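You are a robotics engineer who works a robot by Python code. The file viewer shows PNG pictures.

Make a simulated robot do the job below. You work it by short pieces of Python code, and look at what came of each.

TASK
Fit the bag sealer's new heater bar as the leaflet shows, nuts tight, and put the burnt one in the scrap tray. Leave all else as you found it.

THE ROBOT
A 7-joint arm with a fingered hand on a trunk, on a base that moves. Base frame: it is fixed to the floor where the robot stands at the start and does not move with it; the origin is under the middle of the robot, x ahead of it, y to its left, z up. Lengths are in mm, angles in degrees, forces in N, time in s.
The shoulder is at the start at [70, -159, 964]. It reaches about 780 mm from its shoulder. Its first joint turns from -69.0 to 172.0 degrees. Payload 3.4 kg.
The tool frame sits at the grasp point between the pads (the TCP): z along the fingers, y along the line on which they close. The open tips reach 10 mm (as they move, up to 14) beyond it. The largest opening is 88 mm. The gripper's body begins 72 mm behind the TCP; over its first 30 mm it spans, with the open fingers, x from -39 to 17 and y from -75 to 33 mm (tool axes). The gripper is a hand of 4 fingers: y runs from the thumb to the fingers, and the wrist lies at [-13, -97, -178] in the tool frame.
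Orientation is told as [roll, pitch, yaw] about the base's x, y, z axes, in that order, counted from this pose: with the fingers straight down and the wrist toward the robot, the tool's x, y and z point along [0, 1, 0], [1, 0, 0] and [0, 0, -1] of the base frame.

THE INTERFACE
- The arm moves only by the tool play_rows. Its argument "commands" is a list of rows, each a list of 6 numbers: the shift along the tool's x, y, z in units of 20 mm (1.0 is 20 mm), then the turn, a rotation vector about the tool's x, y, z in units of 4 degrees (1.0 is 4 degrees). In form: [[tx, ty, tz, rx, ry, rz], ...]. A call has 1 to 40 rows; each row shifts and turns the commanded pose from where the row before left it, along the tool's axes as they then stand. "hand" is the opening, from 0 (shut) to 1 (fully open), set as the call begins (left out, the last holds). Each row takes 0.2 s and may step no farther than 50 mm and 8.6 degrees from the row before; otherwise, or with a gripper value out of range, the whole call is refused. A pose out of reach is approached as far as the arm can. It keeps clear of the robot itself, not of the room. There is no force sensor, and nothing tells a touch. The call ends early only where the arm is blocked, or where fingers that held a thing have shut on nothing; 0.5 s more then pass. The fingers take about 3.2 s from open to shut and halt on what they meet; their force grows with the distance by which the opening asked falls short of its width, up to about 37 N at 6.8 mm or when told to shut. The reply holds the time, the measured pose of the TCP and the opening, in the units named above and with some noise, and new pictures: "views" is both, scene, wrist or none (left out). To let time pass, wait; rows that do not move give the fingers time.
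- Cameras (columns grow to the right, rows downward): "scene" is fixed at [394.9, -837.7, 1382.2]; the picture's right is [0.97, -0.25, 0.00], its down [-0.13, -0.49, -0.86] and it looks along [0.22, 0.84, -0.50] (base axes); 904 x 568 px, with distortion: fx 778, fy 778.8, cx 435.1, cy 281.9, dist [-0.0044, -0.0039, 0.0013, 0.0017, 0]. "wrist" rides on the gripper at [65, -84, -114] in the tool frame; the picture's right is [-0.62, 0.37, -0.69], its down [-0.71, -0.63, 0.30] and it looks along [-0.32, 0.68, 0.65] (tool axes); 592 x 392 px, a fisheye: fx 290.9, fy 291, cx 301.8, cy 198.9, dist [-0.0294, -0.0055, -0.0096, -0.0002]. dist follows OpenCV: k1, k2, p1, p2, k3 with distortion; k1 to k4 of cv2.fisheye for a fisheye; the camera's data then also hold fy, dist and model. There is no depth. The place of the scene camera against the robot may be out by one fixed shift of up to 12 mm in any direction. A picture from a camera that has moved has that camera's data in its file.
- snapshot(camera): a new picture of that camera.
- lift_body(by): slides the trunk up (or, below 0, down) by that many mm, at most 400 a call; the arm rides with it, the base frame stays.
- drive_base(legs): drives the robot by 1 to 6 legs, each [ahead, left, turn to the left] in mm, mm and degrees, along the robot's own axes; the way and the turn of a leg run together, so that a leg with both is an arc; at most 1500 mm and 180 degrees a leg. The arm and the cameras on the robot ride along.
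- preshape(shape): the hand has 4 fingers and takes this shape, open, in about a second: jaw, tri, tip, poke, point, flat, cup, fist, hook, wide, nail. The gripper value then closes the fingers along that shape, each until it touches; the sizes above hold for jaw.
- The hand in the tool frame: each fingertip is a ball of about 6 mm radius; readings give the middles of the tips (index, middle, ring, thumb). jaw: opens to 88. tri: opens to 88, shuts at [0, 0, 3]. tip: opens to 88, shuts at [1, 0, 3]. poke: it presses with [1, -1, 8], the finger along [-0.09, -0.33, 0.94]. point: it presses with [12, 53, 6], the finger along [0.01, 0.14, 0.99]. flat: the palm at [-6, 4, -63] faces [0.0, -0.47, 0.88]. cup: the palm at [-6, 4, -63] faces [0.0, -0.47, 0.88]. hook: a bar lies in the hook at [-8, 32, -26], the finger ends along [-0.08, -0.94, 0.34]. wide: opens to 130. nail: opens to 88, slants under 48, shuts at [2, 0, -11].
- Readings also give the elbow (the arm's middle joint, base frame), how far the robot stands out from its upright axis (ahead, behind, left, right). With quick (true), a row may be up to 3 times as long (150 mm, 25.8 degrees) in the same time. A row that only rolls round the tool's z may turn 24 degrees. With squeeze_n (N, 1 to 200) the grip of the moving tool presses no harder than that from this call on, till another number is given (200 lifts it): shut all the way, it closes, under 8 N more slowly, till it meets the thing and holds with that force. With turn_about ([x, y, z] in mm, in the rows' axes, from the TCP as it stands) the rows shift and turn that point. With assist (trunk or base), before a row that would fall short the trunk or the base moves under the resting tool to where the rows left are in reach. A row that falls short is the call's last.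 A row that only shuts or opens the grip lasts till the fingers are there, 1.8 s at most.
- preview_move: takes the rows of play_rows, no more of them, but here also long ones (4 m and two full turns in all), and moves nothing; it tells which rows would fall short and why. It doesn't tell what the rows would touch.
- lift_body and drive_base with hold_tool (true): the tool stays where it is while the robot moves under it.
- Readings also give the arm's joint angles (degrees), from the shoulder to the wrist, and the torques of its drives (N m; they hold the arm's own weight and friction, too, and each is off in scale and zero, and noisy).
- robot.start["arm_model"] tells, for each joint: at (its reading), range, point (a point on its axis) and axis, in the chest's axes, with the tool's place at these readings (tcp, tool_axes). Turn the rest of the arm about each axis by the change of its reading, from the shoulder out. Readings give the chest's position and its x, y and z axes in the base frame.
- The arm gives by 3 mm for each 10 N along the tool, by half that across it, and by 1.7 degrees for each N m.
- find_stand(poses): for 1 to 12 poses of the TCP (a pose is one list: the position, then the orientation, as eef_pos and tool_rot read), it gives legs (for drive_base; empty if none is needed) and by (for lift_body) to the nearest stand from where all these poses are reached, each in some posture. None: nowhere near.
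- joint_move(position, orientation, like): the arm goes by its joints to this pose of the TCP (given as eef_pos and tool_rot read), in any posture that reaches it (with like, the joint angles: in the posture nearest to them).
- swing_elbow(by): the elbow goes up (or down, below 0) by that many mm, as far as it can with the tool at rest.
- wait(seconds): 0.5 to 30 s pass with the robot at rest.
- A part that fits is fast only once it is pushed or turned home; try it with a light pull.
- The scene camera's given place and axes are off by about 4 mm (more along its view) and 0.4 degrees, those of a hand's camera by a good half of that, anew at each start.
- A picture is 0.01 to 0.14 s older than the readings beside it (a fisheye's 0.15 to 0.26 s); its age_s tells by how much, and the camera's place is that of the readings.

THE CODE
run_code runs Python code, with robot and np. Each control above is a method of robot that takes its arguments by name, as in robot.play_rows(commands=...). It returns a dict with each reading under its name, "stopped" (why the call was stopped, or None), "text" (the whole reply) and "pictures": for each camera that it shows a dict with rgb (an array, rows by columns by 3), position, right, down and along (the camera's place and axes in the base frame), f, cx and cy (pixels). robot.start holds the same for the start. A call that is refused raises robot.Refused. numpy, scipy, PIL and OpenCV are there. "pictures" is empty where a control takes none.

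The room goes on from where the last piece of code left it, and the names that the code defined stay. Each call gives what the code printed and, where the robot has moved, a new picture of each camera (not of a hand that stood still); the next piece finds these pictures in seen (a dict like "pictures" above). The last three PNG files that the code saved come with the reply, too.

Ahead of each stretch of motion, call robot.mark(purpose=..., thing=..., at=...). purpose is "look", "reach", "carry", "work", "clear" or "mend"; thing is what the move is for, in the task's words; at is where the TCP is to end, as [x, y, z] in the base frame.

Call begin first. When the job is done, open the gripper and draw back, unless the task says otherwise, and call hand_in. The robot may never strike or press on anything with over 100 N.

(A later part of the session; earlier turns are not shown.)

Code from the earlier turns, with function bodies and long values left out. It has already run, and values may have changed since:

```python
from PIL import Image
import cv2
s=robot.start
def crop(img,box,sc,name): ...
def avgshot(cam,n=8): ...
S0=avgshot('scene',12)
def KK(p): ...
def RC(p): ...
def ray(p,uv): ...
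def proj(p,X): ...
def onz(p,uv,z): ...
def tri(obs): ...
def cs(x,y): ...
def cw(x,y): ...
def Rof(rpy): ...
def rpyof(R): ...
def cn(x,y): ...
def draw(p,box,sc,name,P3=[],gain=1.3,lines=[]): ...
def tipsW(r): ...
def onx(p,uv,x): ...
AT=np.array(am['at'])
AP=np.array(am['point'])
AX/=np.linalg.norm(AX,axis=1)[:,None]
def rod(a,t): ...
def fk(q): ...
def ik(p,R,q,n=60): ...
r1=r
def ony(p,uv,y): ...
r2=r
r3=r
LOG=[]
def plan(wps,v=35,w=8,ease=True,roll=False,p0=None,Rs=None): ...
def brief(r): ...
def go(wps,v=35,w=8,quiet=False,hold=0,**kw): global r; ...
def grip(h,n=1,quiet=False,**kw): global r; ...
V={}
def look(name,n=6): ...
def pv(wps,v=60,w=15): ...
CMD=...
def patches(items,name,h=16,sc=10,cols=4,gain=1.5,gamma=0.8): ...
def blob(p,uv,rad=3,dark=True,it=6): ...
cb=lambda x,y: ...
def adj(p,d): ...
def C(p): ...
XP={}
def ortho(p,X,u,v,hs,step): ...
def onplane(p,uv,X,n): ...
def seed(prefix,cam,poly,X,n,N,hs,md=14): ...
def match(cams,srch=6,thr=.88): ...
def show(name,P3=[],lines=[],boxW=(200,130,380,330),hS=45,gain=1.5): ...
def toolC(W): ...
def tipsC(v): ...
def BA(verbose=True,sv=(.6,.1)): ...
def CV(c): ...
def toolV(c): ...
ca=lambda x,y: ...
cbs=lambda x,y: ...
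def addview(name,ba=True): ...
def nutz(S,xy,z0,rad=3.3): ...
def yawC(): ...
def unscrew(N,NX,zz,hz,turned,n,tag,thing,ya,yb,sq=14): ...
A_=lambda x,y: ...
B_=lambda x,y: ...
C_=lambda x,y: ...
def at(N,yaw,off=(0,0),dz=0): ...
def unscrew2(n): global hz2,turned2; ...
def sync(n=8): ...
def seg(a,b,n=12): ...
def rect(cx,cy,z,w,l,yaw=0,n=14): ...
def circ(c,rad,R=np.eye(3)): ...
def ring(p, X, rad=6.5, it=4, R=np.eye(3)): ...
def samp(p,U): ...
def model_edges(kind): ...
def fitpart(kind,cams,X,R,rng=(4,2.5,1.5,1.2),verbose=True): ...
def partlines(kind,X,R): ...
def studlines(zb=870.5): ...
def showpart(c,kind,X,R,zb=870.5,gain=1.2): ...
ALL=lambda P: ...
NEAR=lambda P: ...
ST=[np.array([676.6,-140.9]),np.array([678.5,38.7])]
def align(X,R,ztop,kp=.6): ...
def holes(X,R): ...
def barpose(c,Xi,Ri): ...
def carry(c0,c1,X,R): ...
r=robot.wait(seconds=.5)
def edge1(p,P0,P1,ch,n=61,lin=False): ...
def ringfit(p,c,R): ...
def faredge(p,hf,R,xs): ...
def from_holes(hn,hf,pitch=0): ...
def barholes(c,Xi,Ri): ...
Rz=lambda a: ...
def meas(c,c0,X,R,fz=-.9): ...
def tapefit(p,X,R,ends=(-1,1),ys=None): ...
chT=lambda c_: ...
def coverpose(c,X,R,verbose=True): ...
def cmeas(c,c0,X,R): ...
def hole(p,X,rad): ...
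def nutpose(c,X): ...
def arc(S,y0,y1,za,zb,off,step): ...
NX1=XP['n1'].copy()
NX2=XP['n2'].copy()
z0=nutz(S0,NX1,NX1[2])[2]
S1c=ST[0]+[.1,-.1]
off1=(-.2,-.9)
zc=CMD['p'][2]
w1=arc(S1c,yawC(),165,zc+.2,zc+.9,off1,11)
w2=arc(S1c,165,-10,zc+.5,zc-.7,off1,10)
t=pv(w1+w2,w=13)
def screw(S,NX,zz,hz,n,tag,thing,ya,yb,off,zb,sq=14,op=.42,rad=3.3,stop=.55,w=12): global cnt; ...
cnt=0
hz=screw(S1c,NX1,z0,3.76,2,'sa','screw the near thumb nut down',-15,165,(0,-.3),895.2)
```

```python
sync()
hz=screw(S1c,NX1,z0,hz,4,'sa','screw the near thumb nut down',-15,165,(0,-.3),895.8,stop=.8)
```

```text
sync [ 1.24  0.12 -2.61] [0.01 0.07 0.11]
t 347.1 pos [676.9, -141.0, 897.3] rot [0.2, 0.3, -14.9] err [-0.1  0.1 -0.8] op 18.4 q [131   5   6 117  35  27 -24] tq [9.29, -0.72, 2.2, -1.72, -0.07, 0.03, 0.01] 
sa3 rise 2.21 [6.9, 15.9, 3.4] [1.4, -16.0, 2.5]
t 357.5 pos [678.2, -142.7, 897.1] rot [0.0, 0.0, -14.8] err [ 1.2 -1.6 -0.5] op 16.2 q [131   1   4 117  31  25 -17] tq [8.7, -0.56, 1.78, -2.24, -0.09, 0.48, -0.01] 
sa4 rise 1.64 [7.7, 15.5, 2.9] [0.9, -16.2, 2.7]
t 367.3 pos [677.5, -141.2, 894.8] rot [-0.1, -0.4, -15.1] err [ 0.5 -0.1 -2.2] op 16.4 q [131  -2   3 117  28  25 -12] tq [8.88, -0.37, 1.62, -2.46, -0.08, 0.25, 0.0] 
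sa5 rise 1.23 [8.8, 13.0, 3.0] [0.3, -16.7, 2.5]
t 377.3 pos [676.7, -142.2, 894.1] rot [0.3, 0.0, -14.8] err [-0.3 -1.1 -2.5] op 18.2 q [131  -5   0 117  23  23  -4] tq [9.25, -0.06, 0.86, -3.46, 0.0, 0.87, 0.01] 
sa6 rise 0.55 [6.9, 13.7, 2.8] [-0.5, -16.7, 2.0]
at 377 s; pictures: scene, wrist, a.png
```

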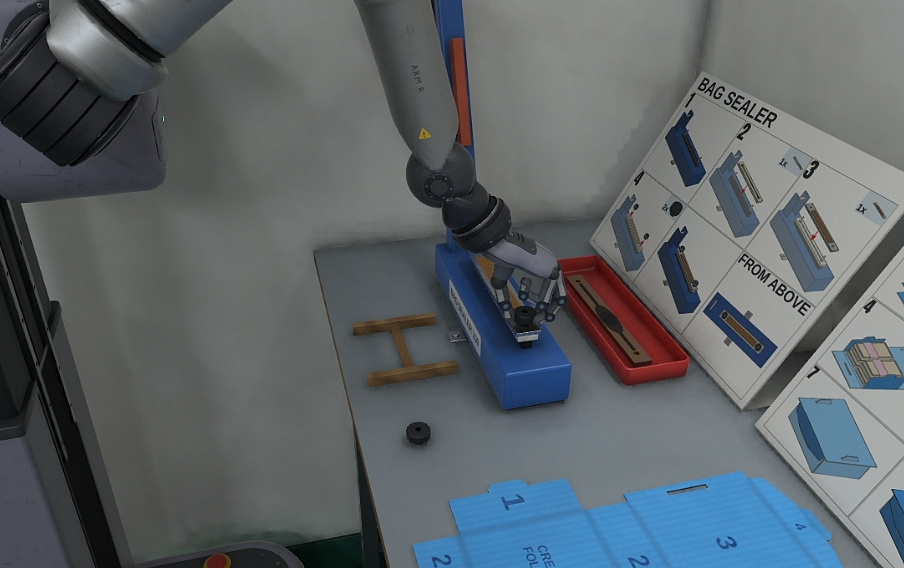

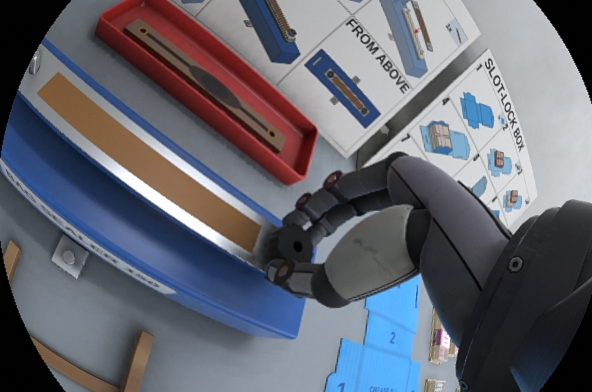

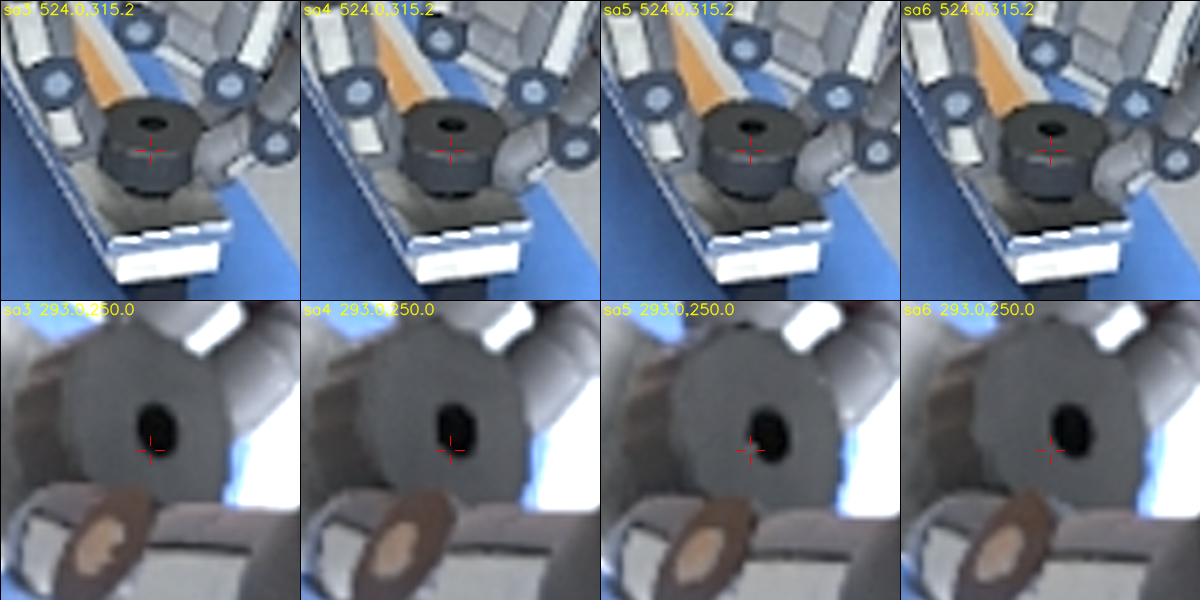

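```python
def wrench(rr,ref=None):
    x,Rx,P,A=fk(rr['joint angles']);J=np.vstack([np.cross(A,x-P).T/1000,A.T]);return J
robot.mark(purpose='work',thing='screw the near thumb nut down',at=[*S1c,895.5])
grip(.42,quiet=True);sync()
go(arc(S1c,yawC(),165,CMD['p'][2],896.5,(0,-.3),16),w=17);look('sa7a',6);print(nutz(V['sa7a']['S'],NX1,z0+.5)[2]-z0)
grip(0,squeeze_n=18);sync()
go(arc(S1c,165,0,CMD['p'][2],895.5,(0,-.3),10),w=17,hold=1);look('sa7',6);print(nutz(V['sa7']['S'],NX1,z0+.1)[2]-z0,r['fingertips'])
print(wrench(r)[5])
cs_=['g2','sa7a','sa7'];u=proj(C(S0),NX1-[0,0,5])[0]
patches([(c,V[c]['S'],u) for c in cs_]+[(c,V[c]['W'],(290,250)) for c in cs_],'a.png',h=30,sc=7,gain=2,cols=len(cs_))
```

```text
sync [ 0.77  0.38 -3.12] [-0.04  0.06  0.03]
t 381.6 pos [674.9, -141.8, 895.7] rot [-0.1, -0.5, 164.8] err [-1.5 -0.9 -0.8] op 35.9 q [  93   24   56   55  -44  -95 -145] tq [12.06, -0.7, 4.05, -2.04, 0.12, -0.32, -0.12] 
0.5501406963990121
t 384.2 pos [675.1, -142.0, 895.5] rot [-0.1, -0.3, 164.8] err [-1.3 -1.1 -1. ] op 16.8 q [  93   24   56   55  -44  -95 -144] tq [13.05, -0.91, 5.1, -0.63, 0.84, -0.25, -0.1] 
   tips [[6.9, 13.0, 4.6], [-8.7, 13.1, 2.1], [-21.1, -3.6, -54.2], [-0.6, -17.4, 1.8]]
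sync [-0.28 -0.24 -0.17] [ 0.01  0.14 -0.02]
t 388.3 pos [677.9, -141.8, 896.4] rot [0.1, 0.0, 0.0] err [ 0.9 -0.8  0.9] op 14.5 q [131   3   1 117   2  23  -5] tq [10.49, -0.53, 1.22, -2.01, 0.01, 0.48, -0.02] 
0.20623195344910528 [[6.9, 13.0, 4.6], [-8.5, 12.4, 3.0], [-21.6, -4.6, -55.5], [-0.5, -17.0, 1.3]]
[ 0.   -0.76  0.65  0.05 -0.97 -0.05 -0.8 ]
at 388 s; pictures: scene, wrist, a.png
```

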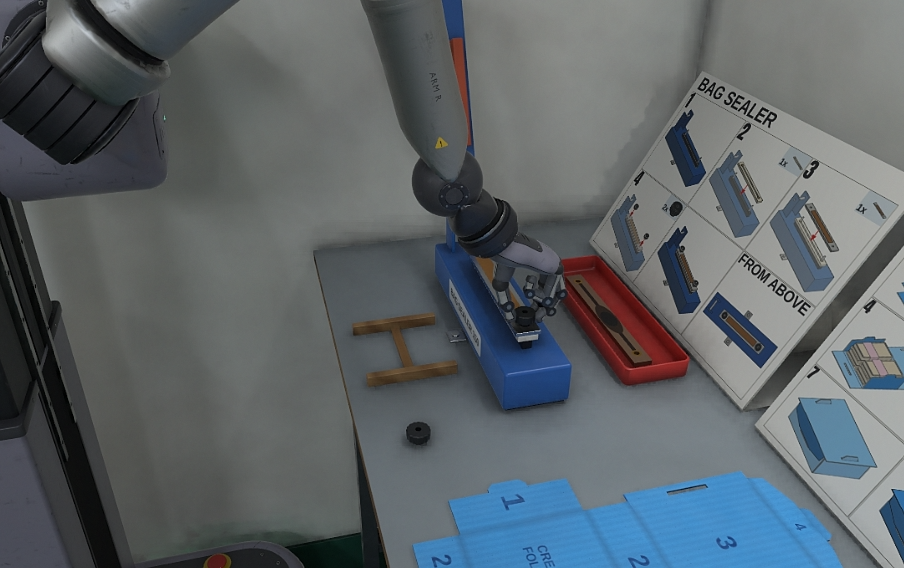

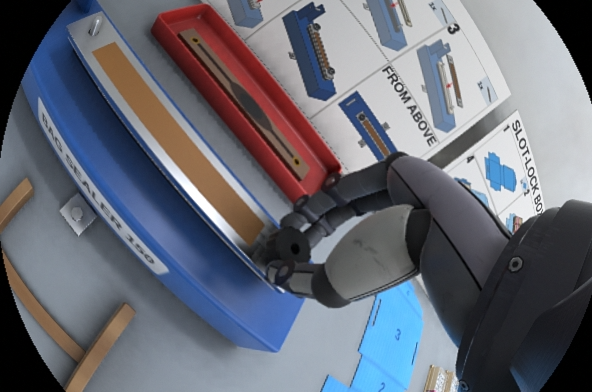

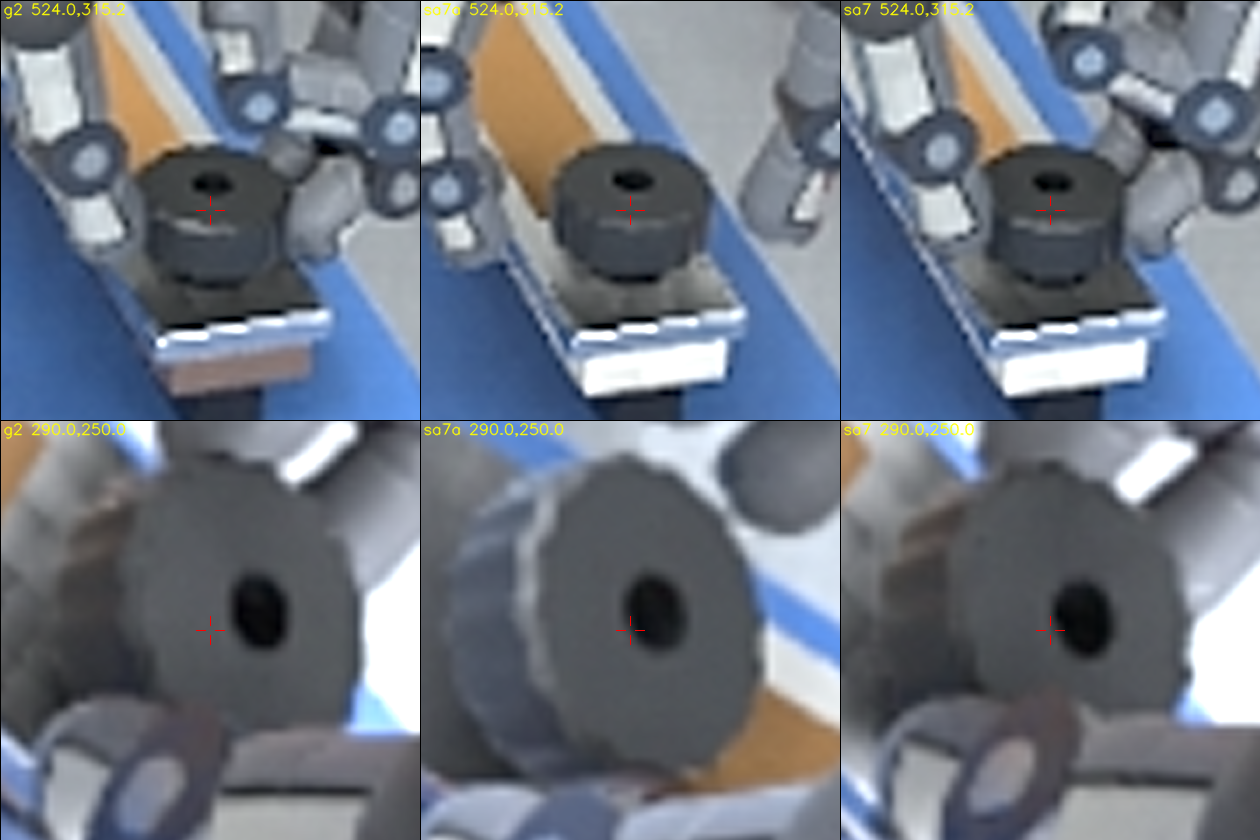

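```python
robot.mark(purpose='work',thing='tighten the near thumb nut',at=[*S1c,895])
grip(.42,quiet=True);sync()
go(arc(S1c,yawC(),135,CMD['p'][2],895.4,(0,-.3),16),w=17,hold=1);tq0=np.array(r['joint torques'])
grip(0,squeeze_n=28);look('ta135',4)
def tstep(S,y,z,tag,off=(0,-.3),st=5):
    go(arc(S,yawC(),y,CMD['p'][2],z,off,st),w=17,hold=1);look(tag+str(y),4);print('    ',r['fingertips'])
def tshow(tag):
    cs_=[c for c in V if c.startswith(tag)][-6:]
    patches([(c,V[c]['W'],(290,248)) for c in cs_],'a.png',h=36,sc=6,gain=2.2,cols=3)
for y in (100,80,60):
    tstep(S1c,y,895.2,'ta')
    if r['joint torques'][6]>.1 or abs(r['fingertips'][3][0])>3: break
tshow('ta')
```

```text
sync [0.28 0.5  0.2 ] [-0.18  0.28  0.05]
t 392.1 pos [675.7, -139.0, 896.4] rot [-0.5, -0.1, 135.0] err [-0.8  1.8  1. ] op 36.1 q [  93   35   60   63  -40  -82 -121] tq [11.41, -0.75, 4.68, -1.43, 0.24, -0.19, -0.15] 
t 393.8 pos [679.2, -140.6, 895.3] rot [-0.5, -0.1, 134.9] err [ 2.7  0.2 -0.1] op 15.2 q [  93   35   60   63  -40  -82 -121] tq [10.92, 0.38, 4.23, -0.7, 0.24, -0.74, -0.07] 
   tips [[8.6, 14.0, 3.6], [-8.5, 12.3, 2.8], [-20.6, -5.2, -51.7], [-2.2, -15.9, 2.5]]
t 396.0 pos [679.4, -142.3, 895.7] rot [-0.5, -0.1, 99.6] err [ 2.8 -1.6  0.5] op 13.5 q [ 97  47  58  80 -38 -58 -92] tq [7.63, -2.71, 4.8, 2.4, 1.28, -1.53, 0.24] 
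     [[7.3, 16.5, 4.0], [-11.5, 7.0, 1.1], [-21.0, -3.2, -55.0], [-2.5, -12.8, 0.4]]
at 396 s; pictures: scene, wrist, a.png
```

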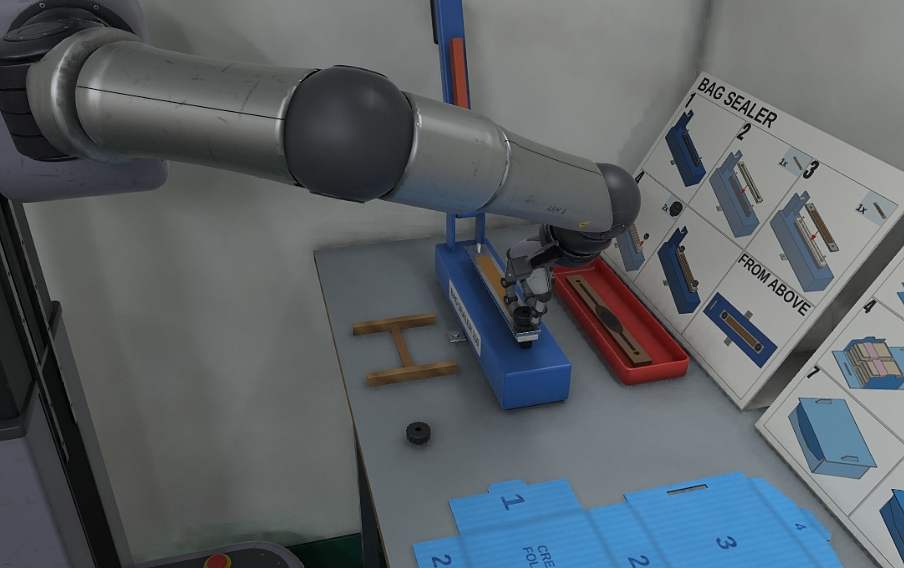

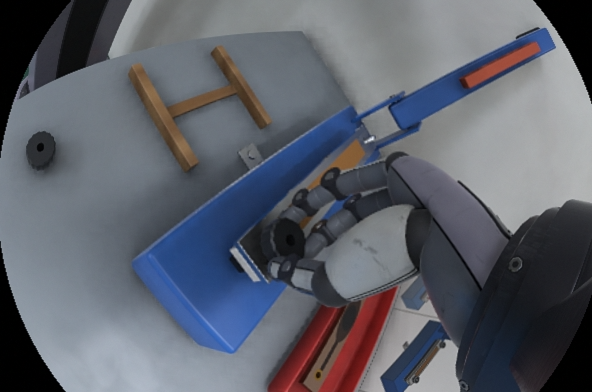

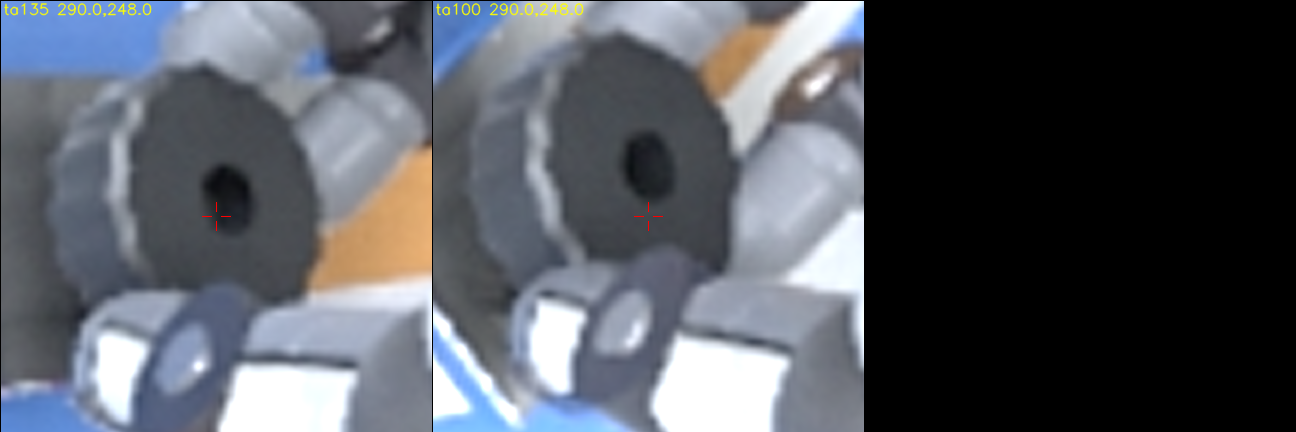

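```python
def frames(q):
    R=np.eye(3);t=np.zeros(3);P=[];A=[];Rl=[]
    for i in range(7):
        P.append(R@AP[i]+t);A.append(R@AX[i]);Ri=rod(AX[i],np.radians(q[i]-AT[i]));t=t+R@(AP[i]-Ri@AP[i]);R=R@Ri;Rl.append(R)
    return np.array(P)/1000,np.array(A),Rl
def greg(q):
    P,A,Rl=frames(q);Y=np.zeros((7,35));g=np.array([0,0,9.81])
    for l in range(7):
        for j in range(l+1):
            Y[j,4*l]=A[j]@np.cross(P[l]-P[j],g)
            for k in range(3): Y[j,4*l+1+k]=A[j]@np.cross(Rl[l][:,k],g)
    Y[:,28:]=np.eye(7);return Y
free_=[l[2] for l in LOG if l[2]['opening']>30 and l[2]['eef_pos'][2]>818]+[s,r1,r2,r3]
sg=np.array([.45,.4,.25,.3,.08,.08,.035])
Y=np.vstack([greg(x['joint angles'])/sg[:,None] for x in free_]);T=np.concatenate([np.array(x['joint torques'])/sg for x in free_])
GP=np.linalg.solve(Y.T@Y+.5*np.eye(35),Y.T@T);sg2=((T-Y@GP).reshape(-1,7)*sg).std(0);print(len(free_),sg2)
def wr(rr,S=None):
    q=rr['joint angles'];P,A,_=frames(q);x=fk(q)[0]/1000
    if S is not None: x=x+np.r_[S-np.array(rr['eef_pos'][:2]),-3]/1000
    J=np.vstack([np.cross(A,x-P).T,A.T]).T/sg2[:,None];d=(np.array(rr['joint torques'])-greg(q)@GP)/sg2
    Cv=np.linalg.inv(J.T@J+np.diag([1e-3]*3+[25,25,.1]));w_=Cv@J.T@d;return 'F',w_[:3].round(1),'Mz',round(w_[5],2),'+-',round(np.sqrt(Cv[5,5]),2)
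for l in LOG[-24:]:
    if l[2]['opening']<30: print(l[2]['clock'],l[2]['tool_rot'][2],*wr(l[2],ST[0]))
print(nutz(V['ta135']['S'],NX1,z0)[2]-z0,nutz(V['ta100']['S'],NX1,z0)[2]-z0)
u=proj(C(S0),NX1-[0,0,5])[0]
patches([(c,V[c]['S'],u) for c in ('g1','ta135','ta100')],'a.png',h=26,sc=8,gain=2,cols=3)
```

```text
66 [0.28 0.38 0.16 0.19 0.05 0.06 0.03]
343.4 165.0 F [-3.7  1.1  1.7] Mz -0.12 +- 0.06
347.1 -14.9 F [-1.5  1.9  1.2] Mz -0.06 +- 0.08
353.8 164.8 F [-0.2 -0.4  0.2] Mz -0.02 +- 0.06
357.5 -14.8 F [ 0.6  2.3 -2. ] Mz -0.14 +- 0.08
363.6 164.8 F [0.  0.9 0.6] Mz 0.02 +- 0.06
367.3 -15.1 F [ 1.1  2.4 -1.5] Mz -0.1 +- 0.08
373.6 165.0 F [0.4 0.8 1.2] Mz 0.03 +- 0.06
377.3 -14.8 F [ 3.6  1.9 -2.6] Mz -0.16 +- 0.09
384.2 164.8 F [-2.   3.1  2.1] Mz -0.05 +- 0.06
388.3 0.0 F [-2.3  0.7  4.6] Mz -0.1 +- 0.09
393.8 134.9 F [-3.1 -1.2  0.6] Mz 0.05 +- 0.08
396.0 99.6 F [-7.9  4.1  0.3] Mz 0.04 +- 0.1
0.23101604972430323 0.23053895513726275
at 396 s; pictures: a.png
```

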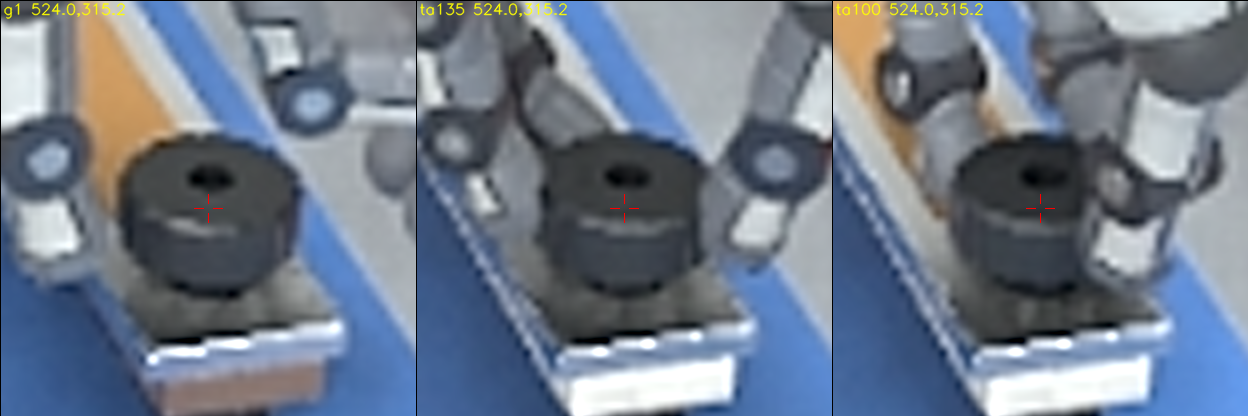

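```python
robot.mark(purpose='work',thing='tighten the near thumb nut',at=[*S1c,895])
grip(.40,quiet=True);sync()
go([at([*S1c,895.3],100,(-.3,-.3))],hand=0,squeeze_n=19,hold=4);print(r['fingertips'],wr(r,ST[0]));look('tb100',4)
for y in (75,55,35,15):
    tstep(S1c,y,895.2,'tb',off=(-.3,-.3));w_=wr(r,ST[0]);print('    ',w_)
    if w_[3]<-.25 or abs(r['fingertips'][3][0])>3 or np.linalg.norm(w_[1])>8: break
tshow('tb')
```

```text
sync [ 0.26 -0.05  0.49] [ 0.13 -0.22 -0.12]
t 399.2 pos [676.4, -140.0, 895.7] rot [-0.1, -0.1, 99.8] err [0.  0.8 0.4] op 15.0 q [ 97  47  58  80 -38 -58 -92] tq [9.97, -0.86, 5.25, -0.86, 0.25, -0.13, -0.1] 
[[6.9, 12.5, 3.3], [-7.1, 11.5, 4.4], [-19.9, -5.4, -50.3], [0.0, -19.6, 3.4]] ('F', array([-0.5, -0.4,  0. ]), 'Mz', np.float64(0.06), '+-', np.float64(0.09))
t 400.9 pos [676.9, -140.2, 895.6] rot [0.1, -0.3, 75.3] err [0.4 0.4 0.4] op 12.9 q [104  53  50  93 -42 -38 -68] tq [9.38, -0.07, 4.67, -0.69, -0.01, -0.08, -0.03] 
     [[9.3, 9.3, 2.8], [-6.0, 12.6, 3.9], [-21.2, -3.0, -55.2], [-2.5, -18.2, 1.8]]
     ('F', array([-3.6, -2.7,  1.2]), 'Mz', np.float64(-0.27), '+-', np.float64(0.1))
at 401 s; pictures: scene, wrist, a.png
```

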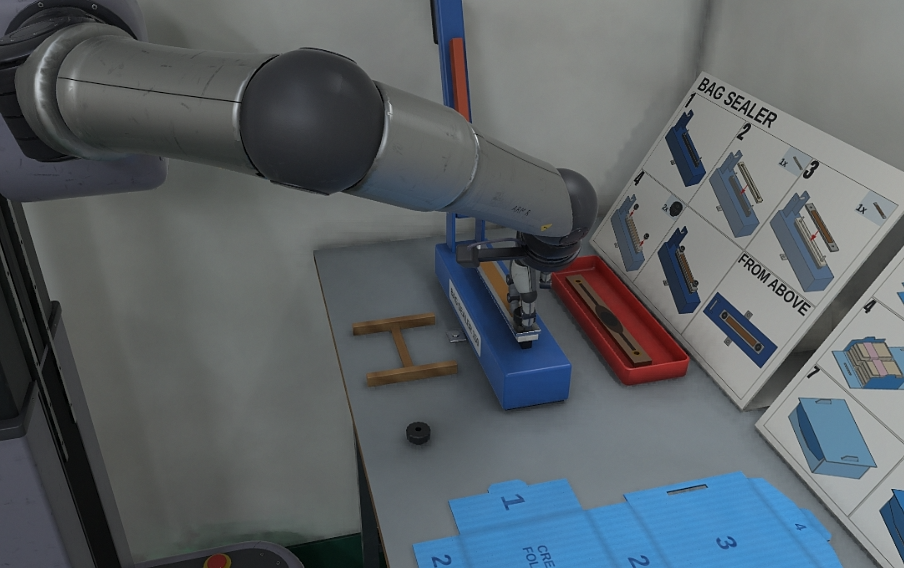

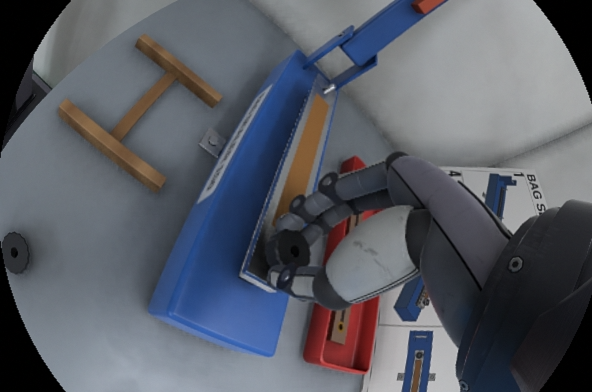

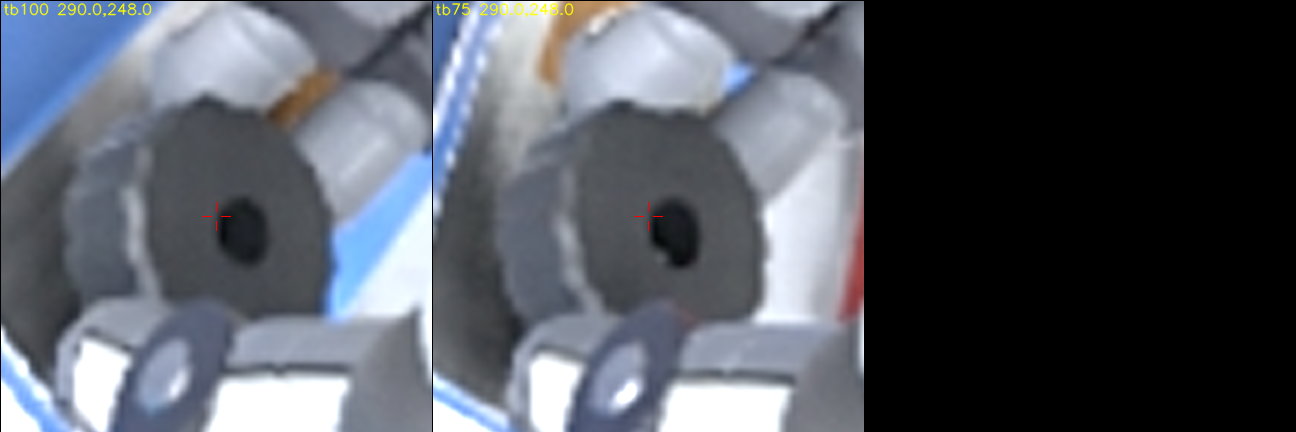

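```python
def knurl(c,ztop=897.4,plot=None,N=None,uv=None):
    p=C(V[c]['W']);u=blob(p,(294,248) if uv is None else uv,7);u=blob(p,u,7);X=onz(p,u,ztop)
    T,_=ortho(p,X,[1,0,0],[0,-1,0],(22,22),.11)
    T=(255*np.clip(T*2.2/255,0,1)**.8).astype(np.uint8).copy()
    cv2.putText(T,c,(3,14),cv2.FONT_HERSHEY_SIMPLEX,.5,(255,255,0),1,cv2.LINE_AA)
    A=np.radians(np.arange(0,360,.3));Rr=np.arange(9,15,.04)
    P=X+np.stack([np.outer(Rr,np.cos(A)),np.outer(Rr,np.sin(A)),0*np.outer(Rr,A)],-1)
    U=samp(p,proj(p,P.reshape(-1,3)).reshape(len(Rr),len(A),2));U=(255*np.clip(U*2.2/255,0,1)**.8).astype(np.uint8).copy()
    for a in range(0,360,30): cv2.line(U,(int(a/.3),0),(int(a/.3),25),(255,0,0),1)
    cv2.putText(U,c,(3,40),cv2.FONT_HERSHEY_SIMPLEX,.5,(255,255,0),1,cv2.LINE_AA)
    return U
for y in (66,57):
    tstep(S1c,y,895.2,'tb',off=(-.3,-.3),st=4.5);w_=wr(r,ST[0]);print('    ',w_)
    if abs(r['fingertips'][3][0])>5.5 or np.linalg.norm(w_[1])>12: break
tshow('tb')
Image.fromarray(np.vstack([knurl('e1',817.6,uv=(200,286)),knurl('g1',uv=(289,251))]+[knurl(c) for c in V if c[:2] in('tb',)])).save('b.png')
```

```text
t 402.0 pos [678.5, -140.1, 896.1] rot [0.1, -0.1, 65.9] err [2.  0.5 0.9] op 13.1 q [107  54  46  97 -47 -30 -56] tq [8.51, -0.5, 4.19, -0.33, 0.05, -0.52, 0.01] 
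     [[8.6, 11.2, 4.2], [-6.0, 12.6, 3.9], [-21.2, -3.0, -55.2], [0.2, -17.7, 2.0]]
     ('F', array([-5.4, -3.4,  1.9]), 'Mz', np.float64(-0.21), '+-', np.float64(0.1))
t 403.0 pos [678.9, -140.4, 896.0] rot [-0.1, -0.2, 56.9] err [2.3 0.2 0.8] op 13.5 q [113  53  38 101 -52 -22 -42] tq [8.37, -2.23, 4.08, 0.44, 0.09, -0.47, -0.01] 
     [[7.1, 11.8, 4.0], [-7.9, 12.0, 3.1], [-21.2, -3.0, -55.2], [2.8, -18.2, 2.1]]
     ('F', array([-6.1, -1.4,  1.7]), 'Mz', np.float64(-0.23), '+-', np.float64(0.11))
at 403 s; pictures: scene, wrist, a.png, b.png
```

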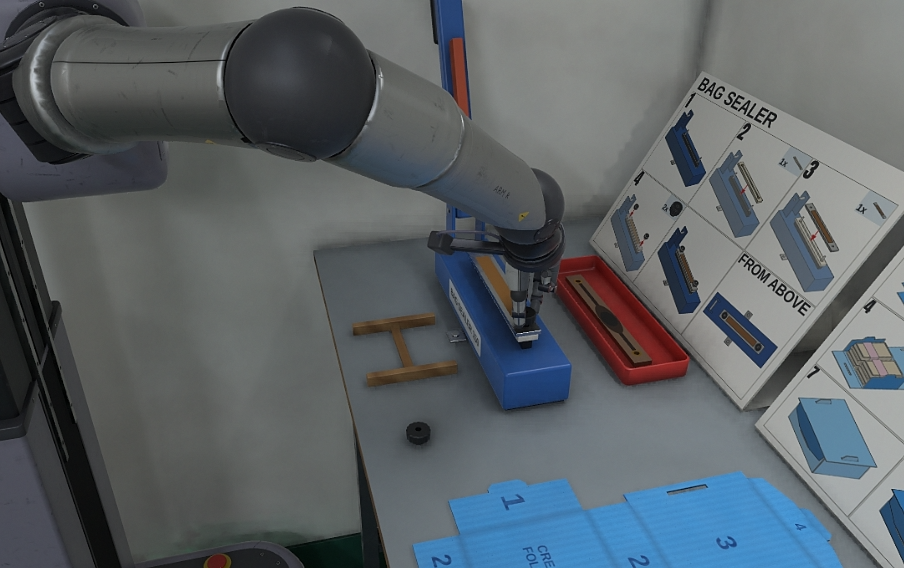

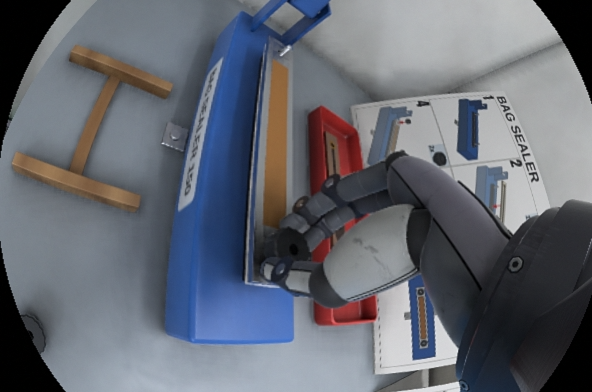

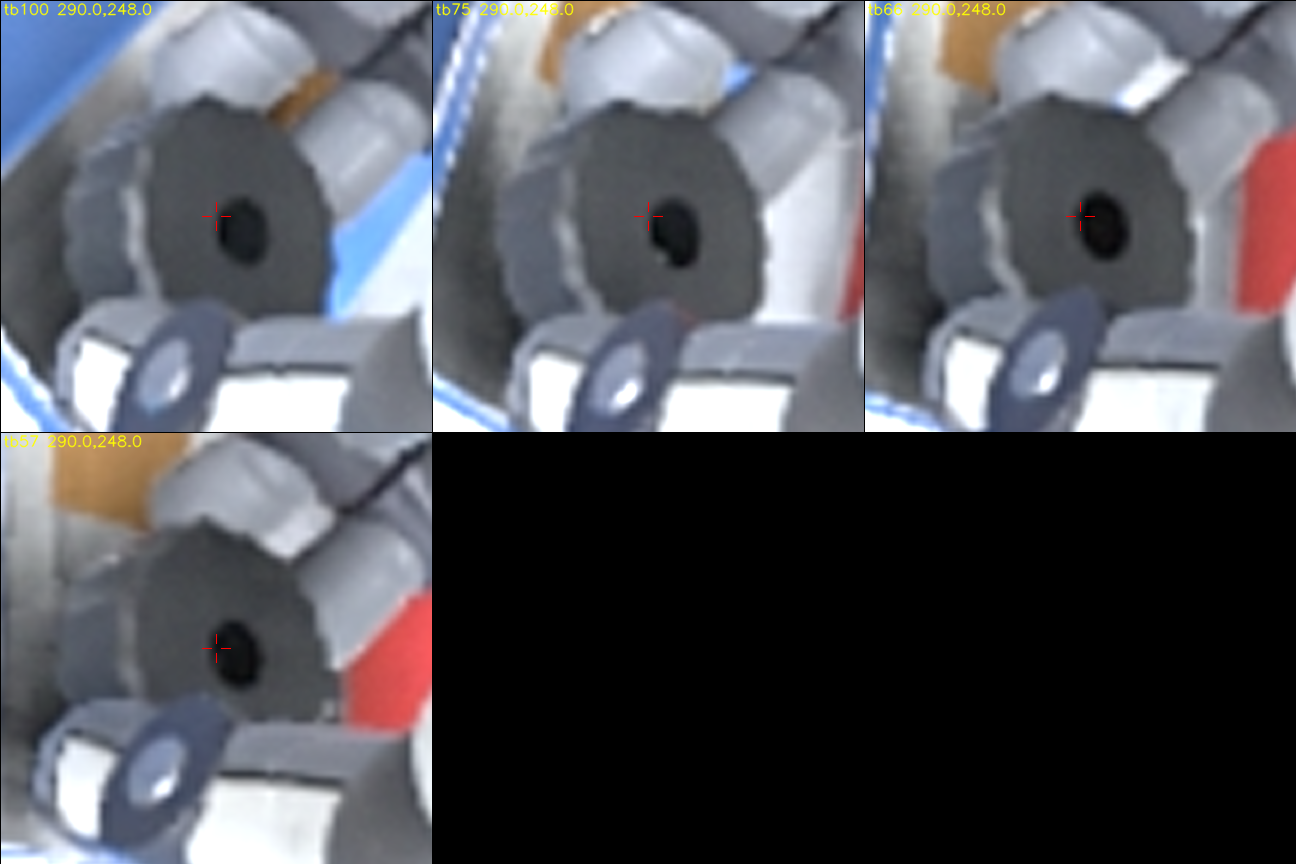

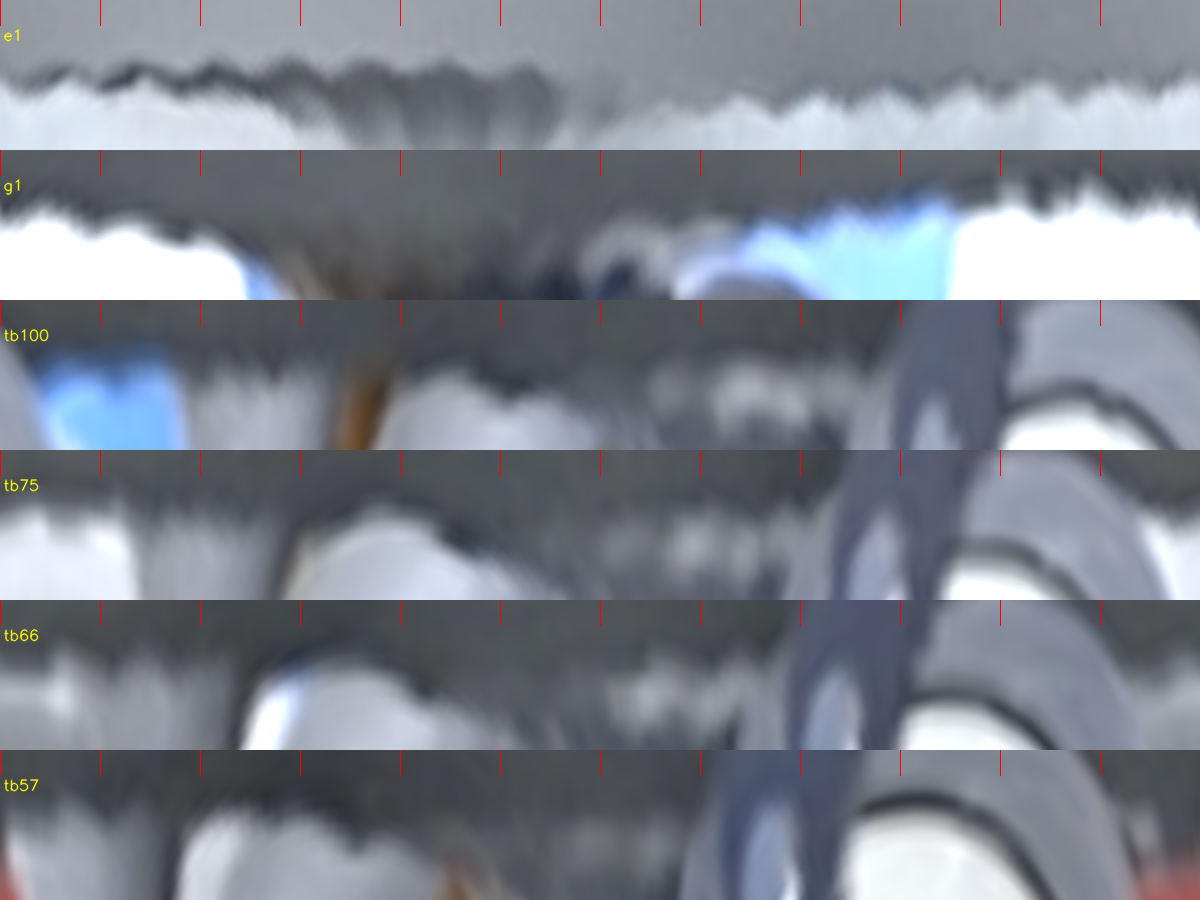

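```python
for y in (42,27,12,-3):
    tstep(S1c,y,895.1,'tb',off=(-.3,-.3),st=5);w_=wr(r,ST[0]);print('    ',w_)
    if abs(r['fingertips'][3][0])>5 or np.linalg.norm(w_[1])>12: break
tshow('tb')
Image.fromarray(np.vstack([knurl(c) for c in V if c[:2] in('tb',)])).save('b.png')
```

```text
t 404.4 pos [676.2, -138.3, 896.6] rot [0.0, -0.4, 41.8] err [-0.5  2.3  1.5] op 13.3 q [125  40  17 108 -52  -2 -18] tq [7.94, -1.74, 3.55, -1.22, -0.05, -0.25, -0.12] 
     [[7.1, 11.8, 4.0], [-9.4, 13.2, 3.9], [-21.2, -3.0, -55.2], [-1.1, -16.7, 1.7]]
     ('F', array([-2.2, -1.7,  0.8]), 'Mz', np.float64(0.17), '+-', np.float64(0.13))
t 405.8 pos [676.9, -140.3, 896.4] rot [0.3, -0.2, 27.0] err [0.1 0.3 1.3] op 13.6 q [130  22   5 113 -36  14  -8] tq [8.99, -1.75, 0.72, -0.5, 0.05, -0.21, -0.09] 
     [[7.1, 11.8, 4.0], [-9.7, 13.3, 2.9], [-21.2, -3.0, -55.2], [-1.1, -16.7, 1.7]]
     ('F', array([-6.7, -3.4,  3.6]), 'Mz', np.float64(-0.16), '+-', np.float64(0.11))
t 407.5 pos [678.3, -141.1, 895.5] rot [0.1, -0.2, 12.2] err [ 1.4 -0.5  0.4] op 13.6 q [131   9   0 116 -18  22  -2] tq [9.07, -1.36, 0.75, -0.38, -0.01, -0.16, -0.13] 
     [[7.1, 11.8, 4.0], [-5.5, 12.0, 3.0], [-21.2, -3.0, -55.2], [-1.1, -17.9, 2.1]]
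     ('F', array([-5.6, -0.7,  3.3]), 'Mz', np.float64(-0.11), '+-', np.float64(0.09))
t 409.1 pos [678.3, -141.0, 895.7] rot [0.1, -0.3, -3.0] err [ 1.3 -0.3  0.6] op 13.6 q [131  -3  -2 117   0  24   5] tq [8.54, 0.55, 0.66, -0.6, -0.1, 0.1, -0.09] 
     [[8.3, 12.0, 3.8], [-6.2, 14.2, 3.8], [-21.2, -3.0, -55.2], [-1.7, -17.3, 1.2]]
     ('F', array([-4.2,  0.4,  0.9]), 'Mz', np.float64(0.04), '+-', np.float64(0.09))
at 409 s; pictures: scene, wrist, a.png, b.png
```

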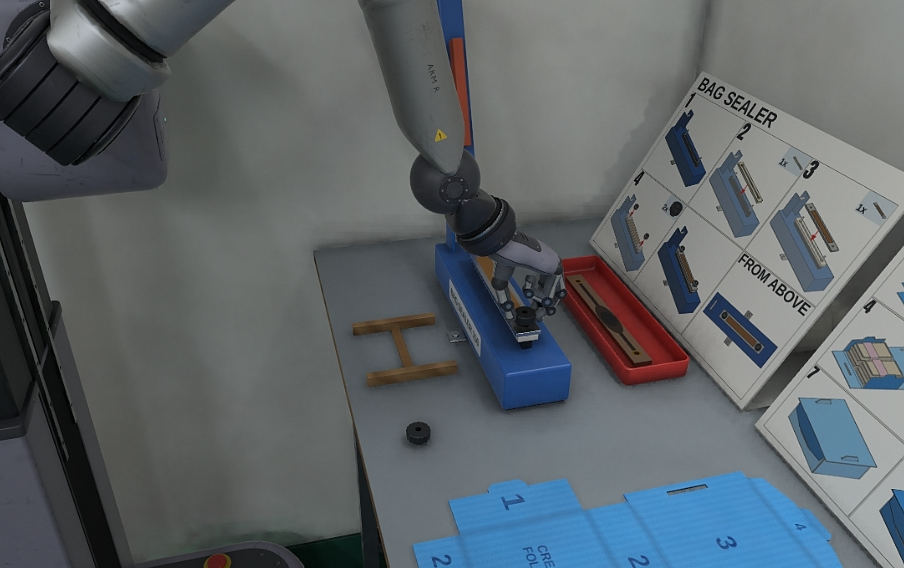

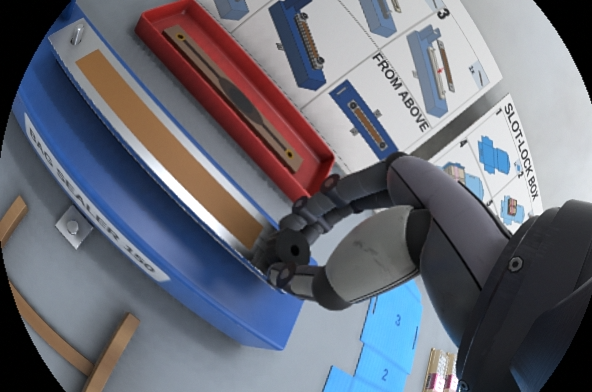

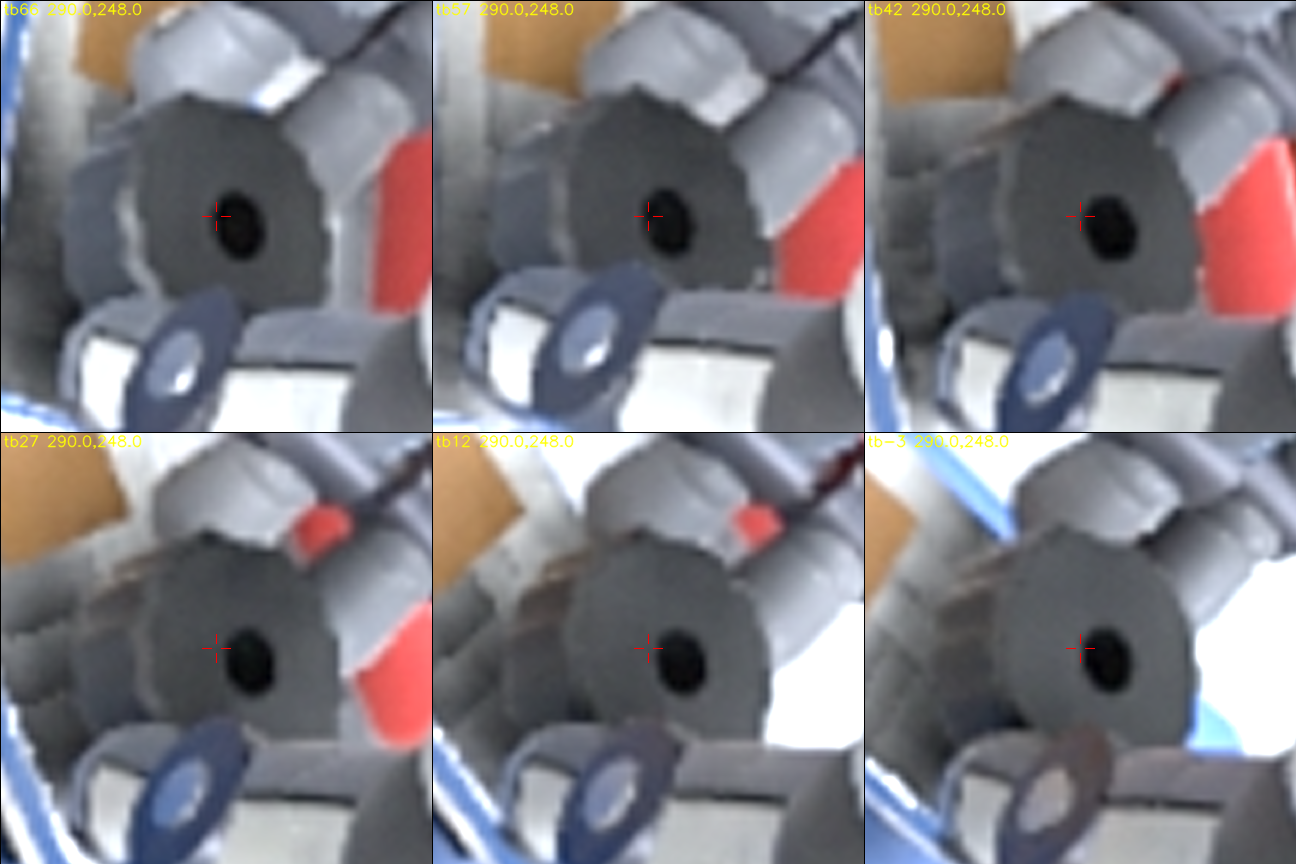

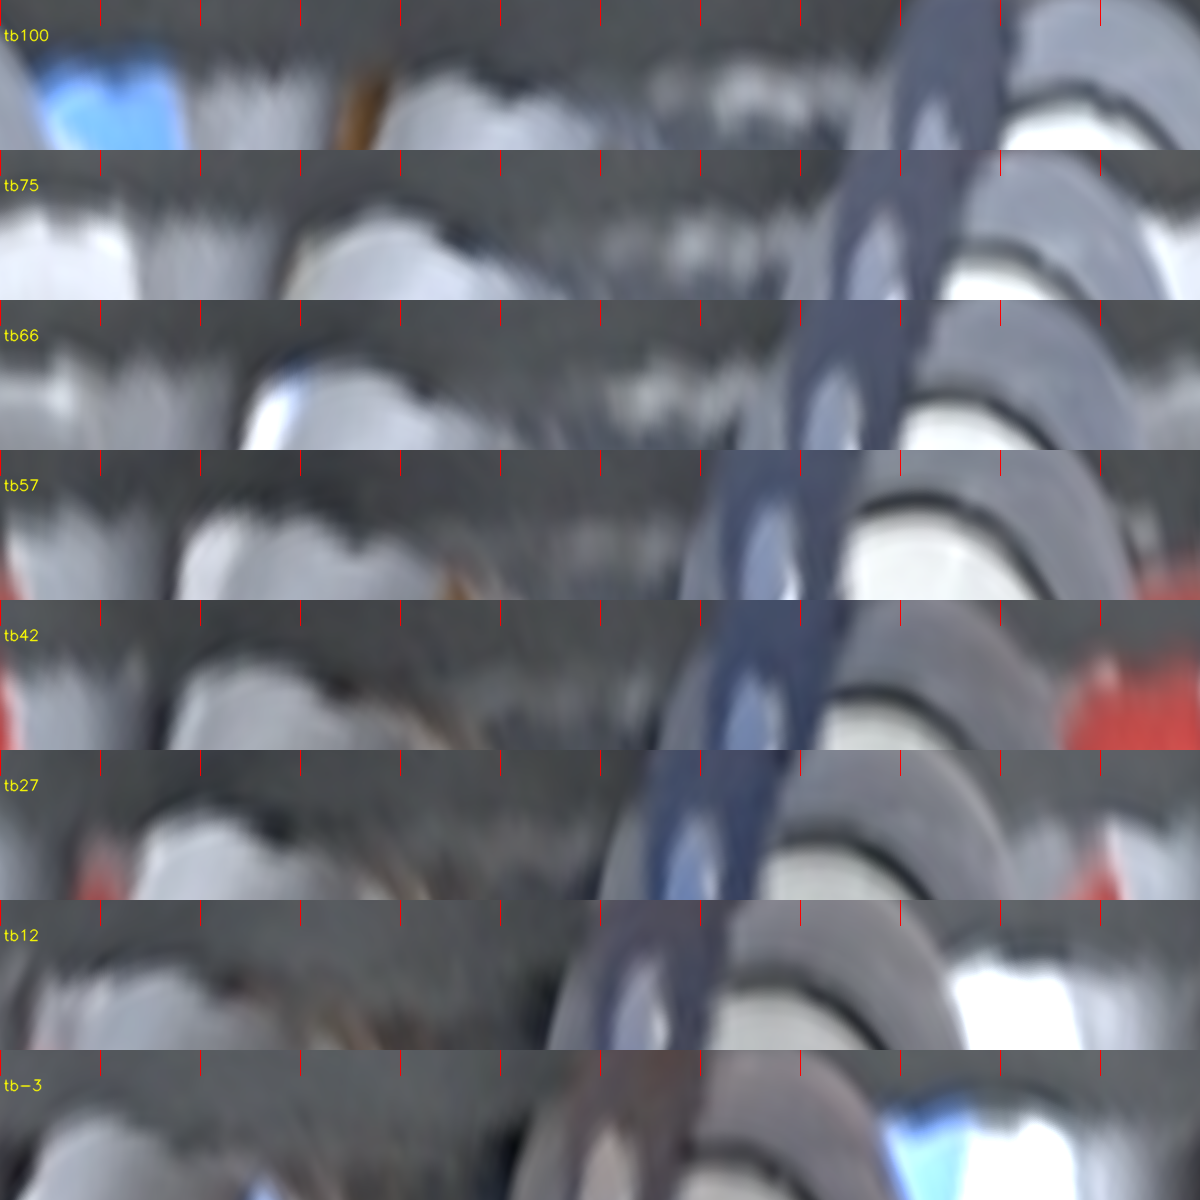

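```python
look('tbz',16)
def rise(S,NX,zz,ref=S0,guess=0):
    # shift of the nut's hole and top face against the first picture, as height
    p=C(ref);u0=proj(p,[NX[0],NX[1],zz])[0];du=proj(p,[NX[0],NX[1],zz+1])[0]-u0
    k=1 if NX[1]<0 else .85
    yy,xx=np.mgrid[-3:3.6:.25,-5.5:5.6:.25]*k;Q=np.stack([xx,yy],-1)+u0
    bl=lambda q:{'rgb':cv2.resize(cv2.GaussianBlur(q['rgb'].astype(np.float32)[int(u0[1])-15:int(u0[1])+15,int(u0[0])-15:int(u0[0])+15],(0,0),.5),None,fx=8,fy=8,interpolation=cv2.INTER_LANCZOS4)}
    A,B=bl(ref),bl(S);T=lambda Q:(Q-(u0.astype(int)-15)+.5)*8-.5
    a=samp(A,T(Q)).mean(2).ravel();hs=np.arange(guess-1,guess+1,.01)
    cc=[np.corrcoef(a,samp(B,T(Q+h*du)).mean(2).ravel())[0,1] for h in hs];return round(float(hs[np.argmax(cc)]),2),round(float(max(cc)),3)
for c,g in [('h1',0),('g1',0),('g2',0),('t3',0),('t4',0),('u0',.7),('u1',1.2),('u2',1.6),('sa4',1.6),('sa5',1.2),('sa6',.5),('sa7a',.5),('sa7',0),('ta135',0),('tb12',0),('tb-3',0),('tbz',0)]:
    print(c,rise(V[c]['S'],NX1,z0,guess=g),round(nutz(V[c]['S'],NX1,z0+g)[2]-z0,2))
```

```text
h1 (0.02, 0.997) 0.02
g1 (0.0, 0.996) -0.01
g2 (0.0, 0.993) -0.02
t3 (0.33, 0.989) 0.26
t4 (0.35, 0.989) 0.3
u0 (0.82, 0.985) 0.72
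u1 (1.34, 0.99) 1.28
u2 (1.71, 0.986) 1.62
sa4 (1.69, 0.988) 1.64
sa5 (1.28, 0.995) 1.23
sa6 (0.63, 0.989) 0.55
sa7a (0.65, 0.987) 0.55
sa7 (0.27, 0.987) 0.21
ta135 (0.27, 0.982) 0.23
tb12 (-0.04, 0.987) -0.13
tb-3 (0.0, 0.99) -0.01
tbz (0.0, 0.989) -0.02
at 409 s; pictures: none, as the robot has not moved
```

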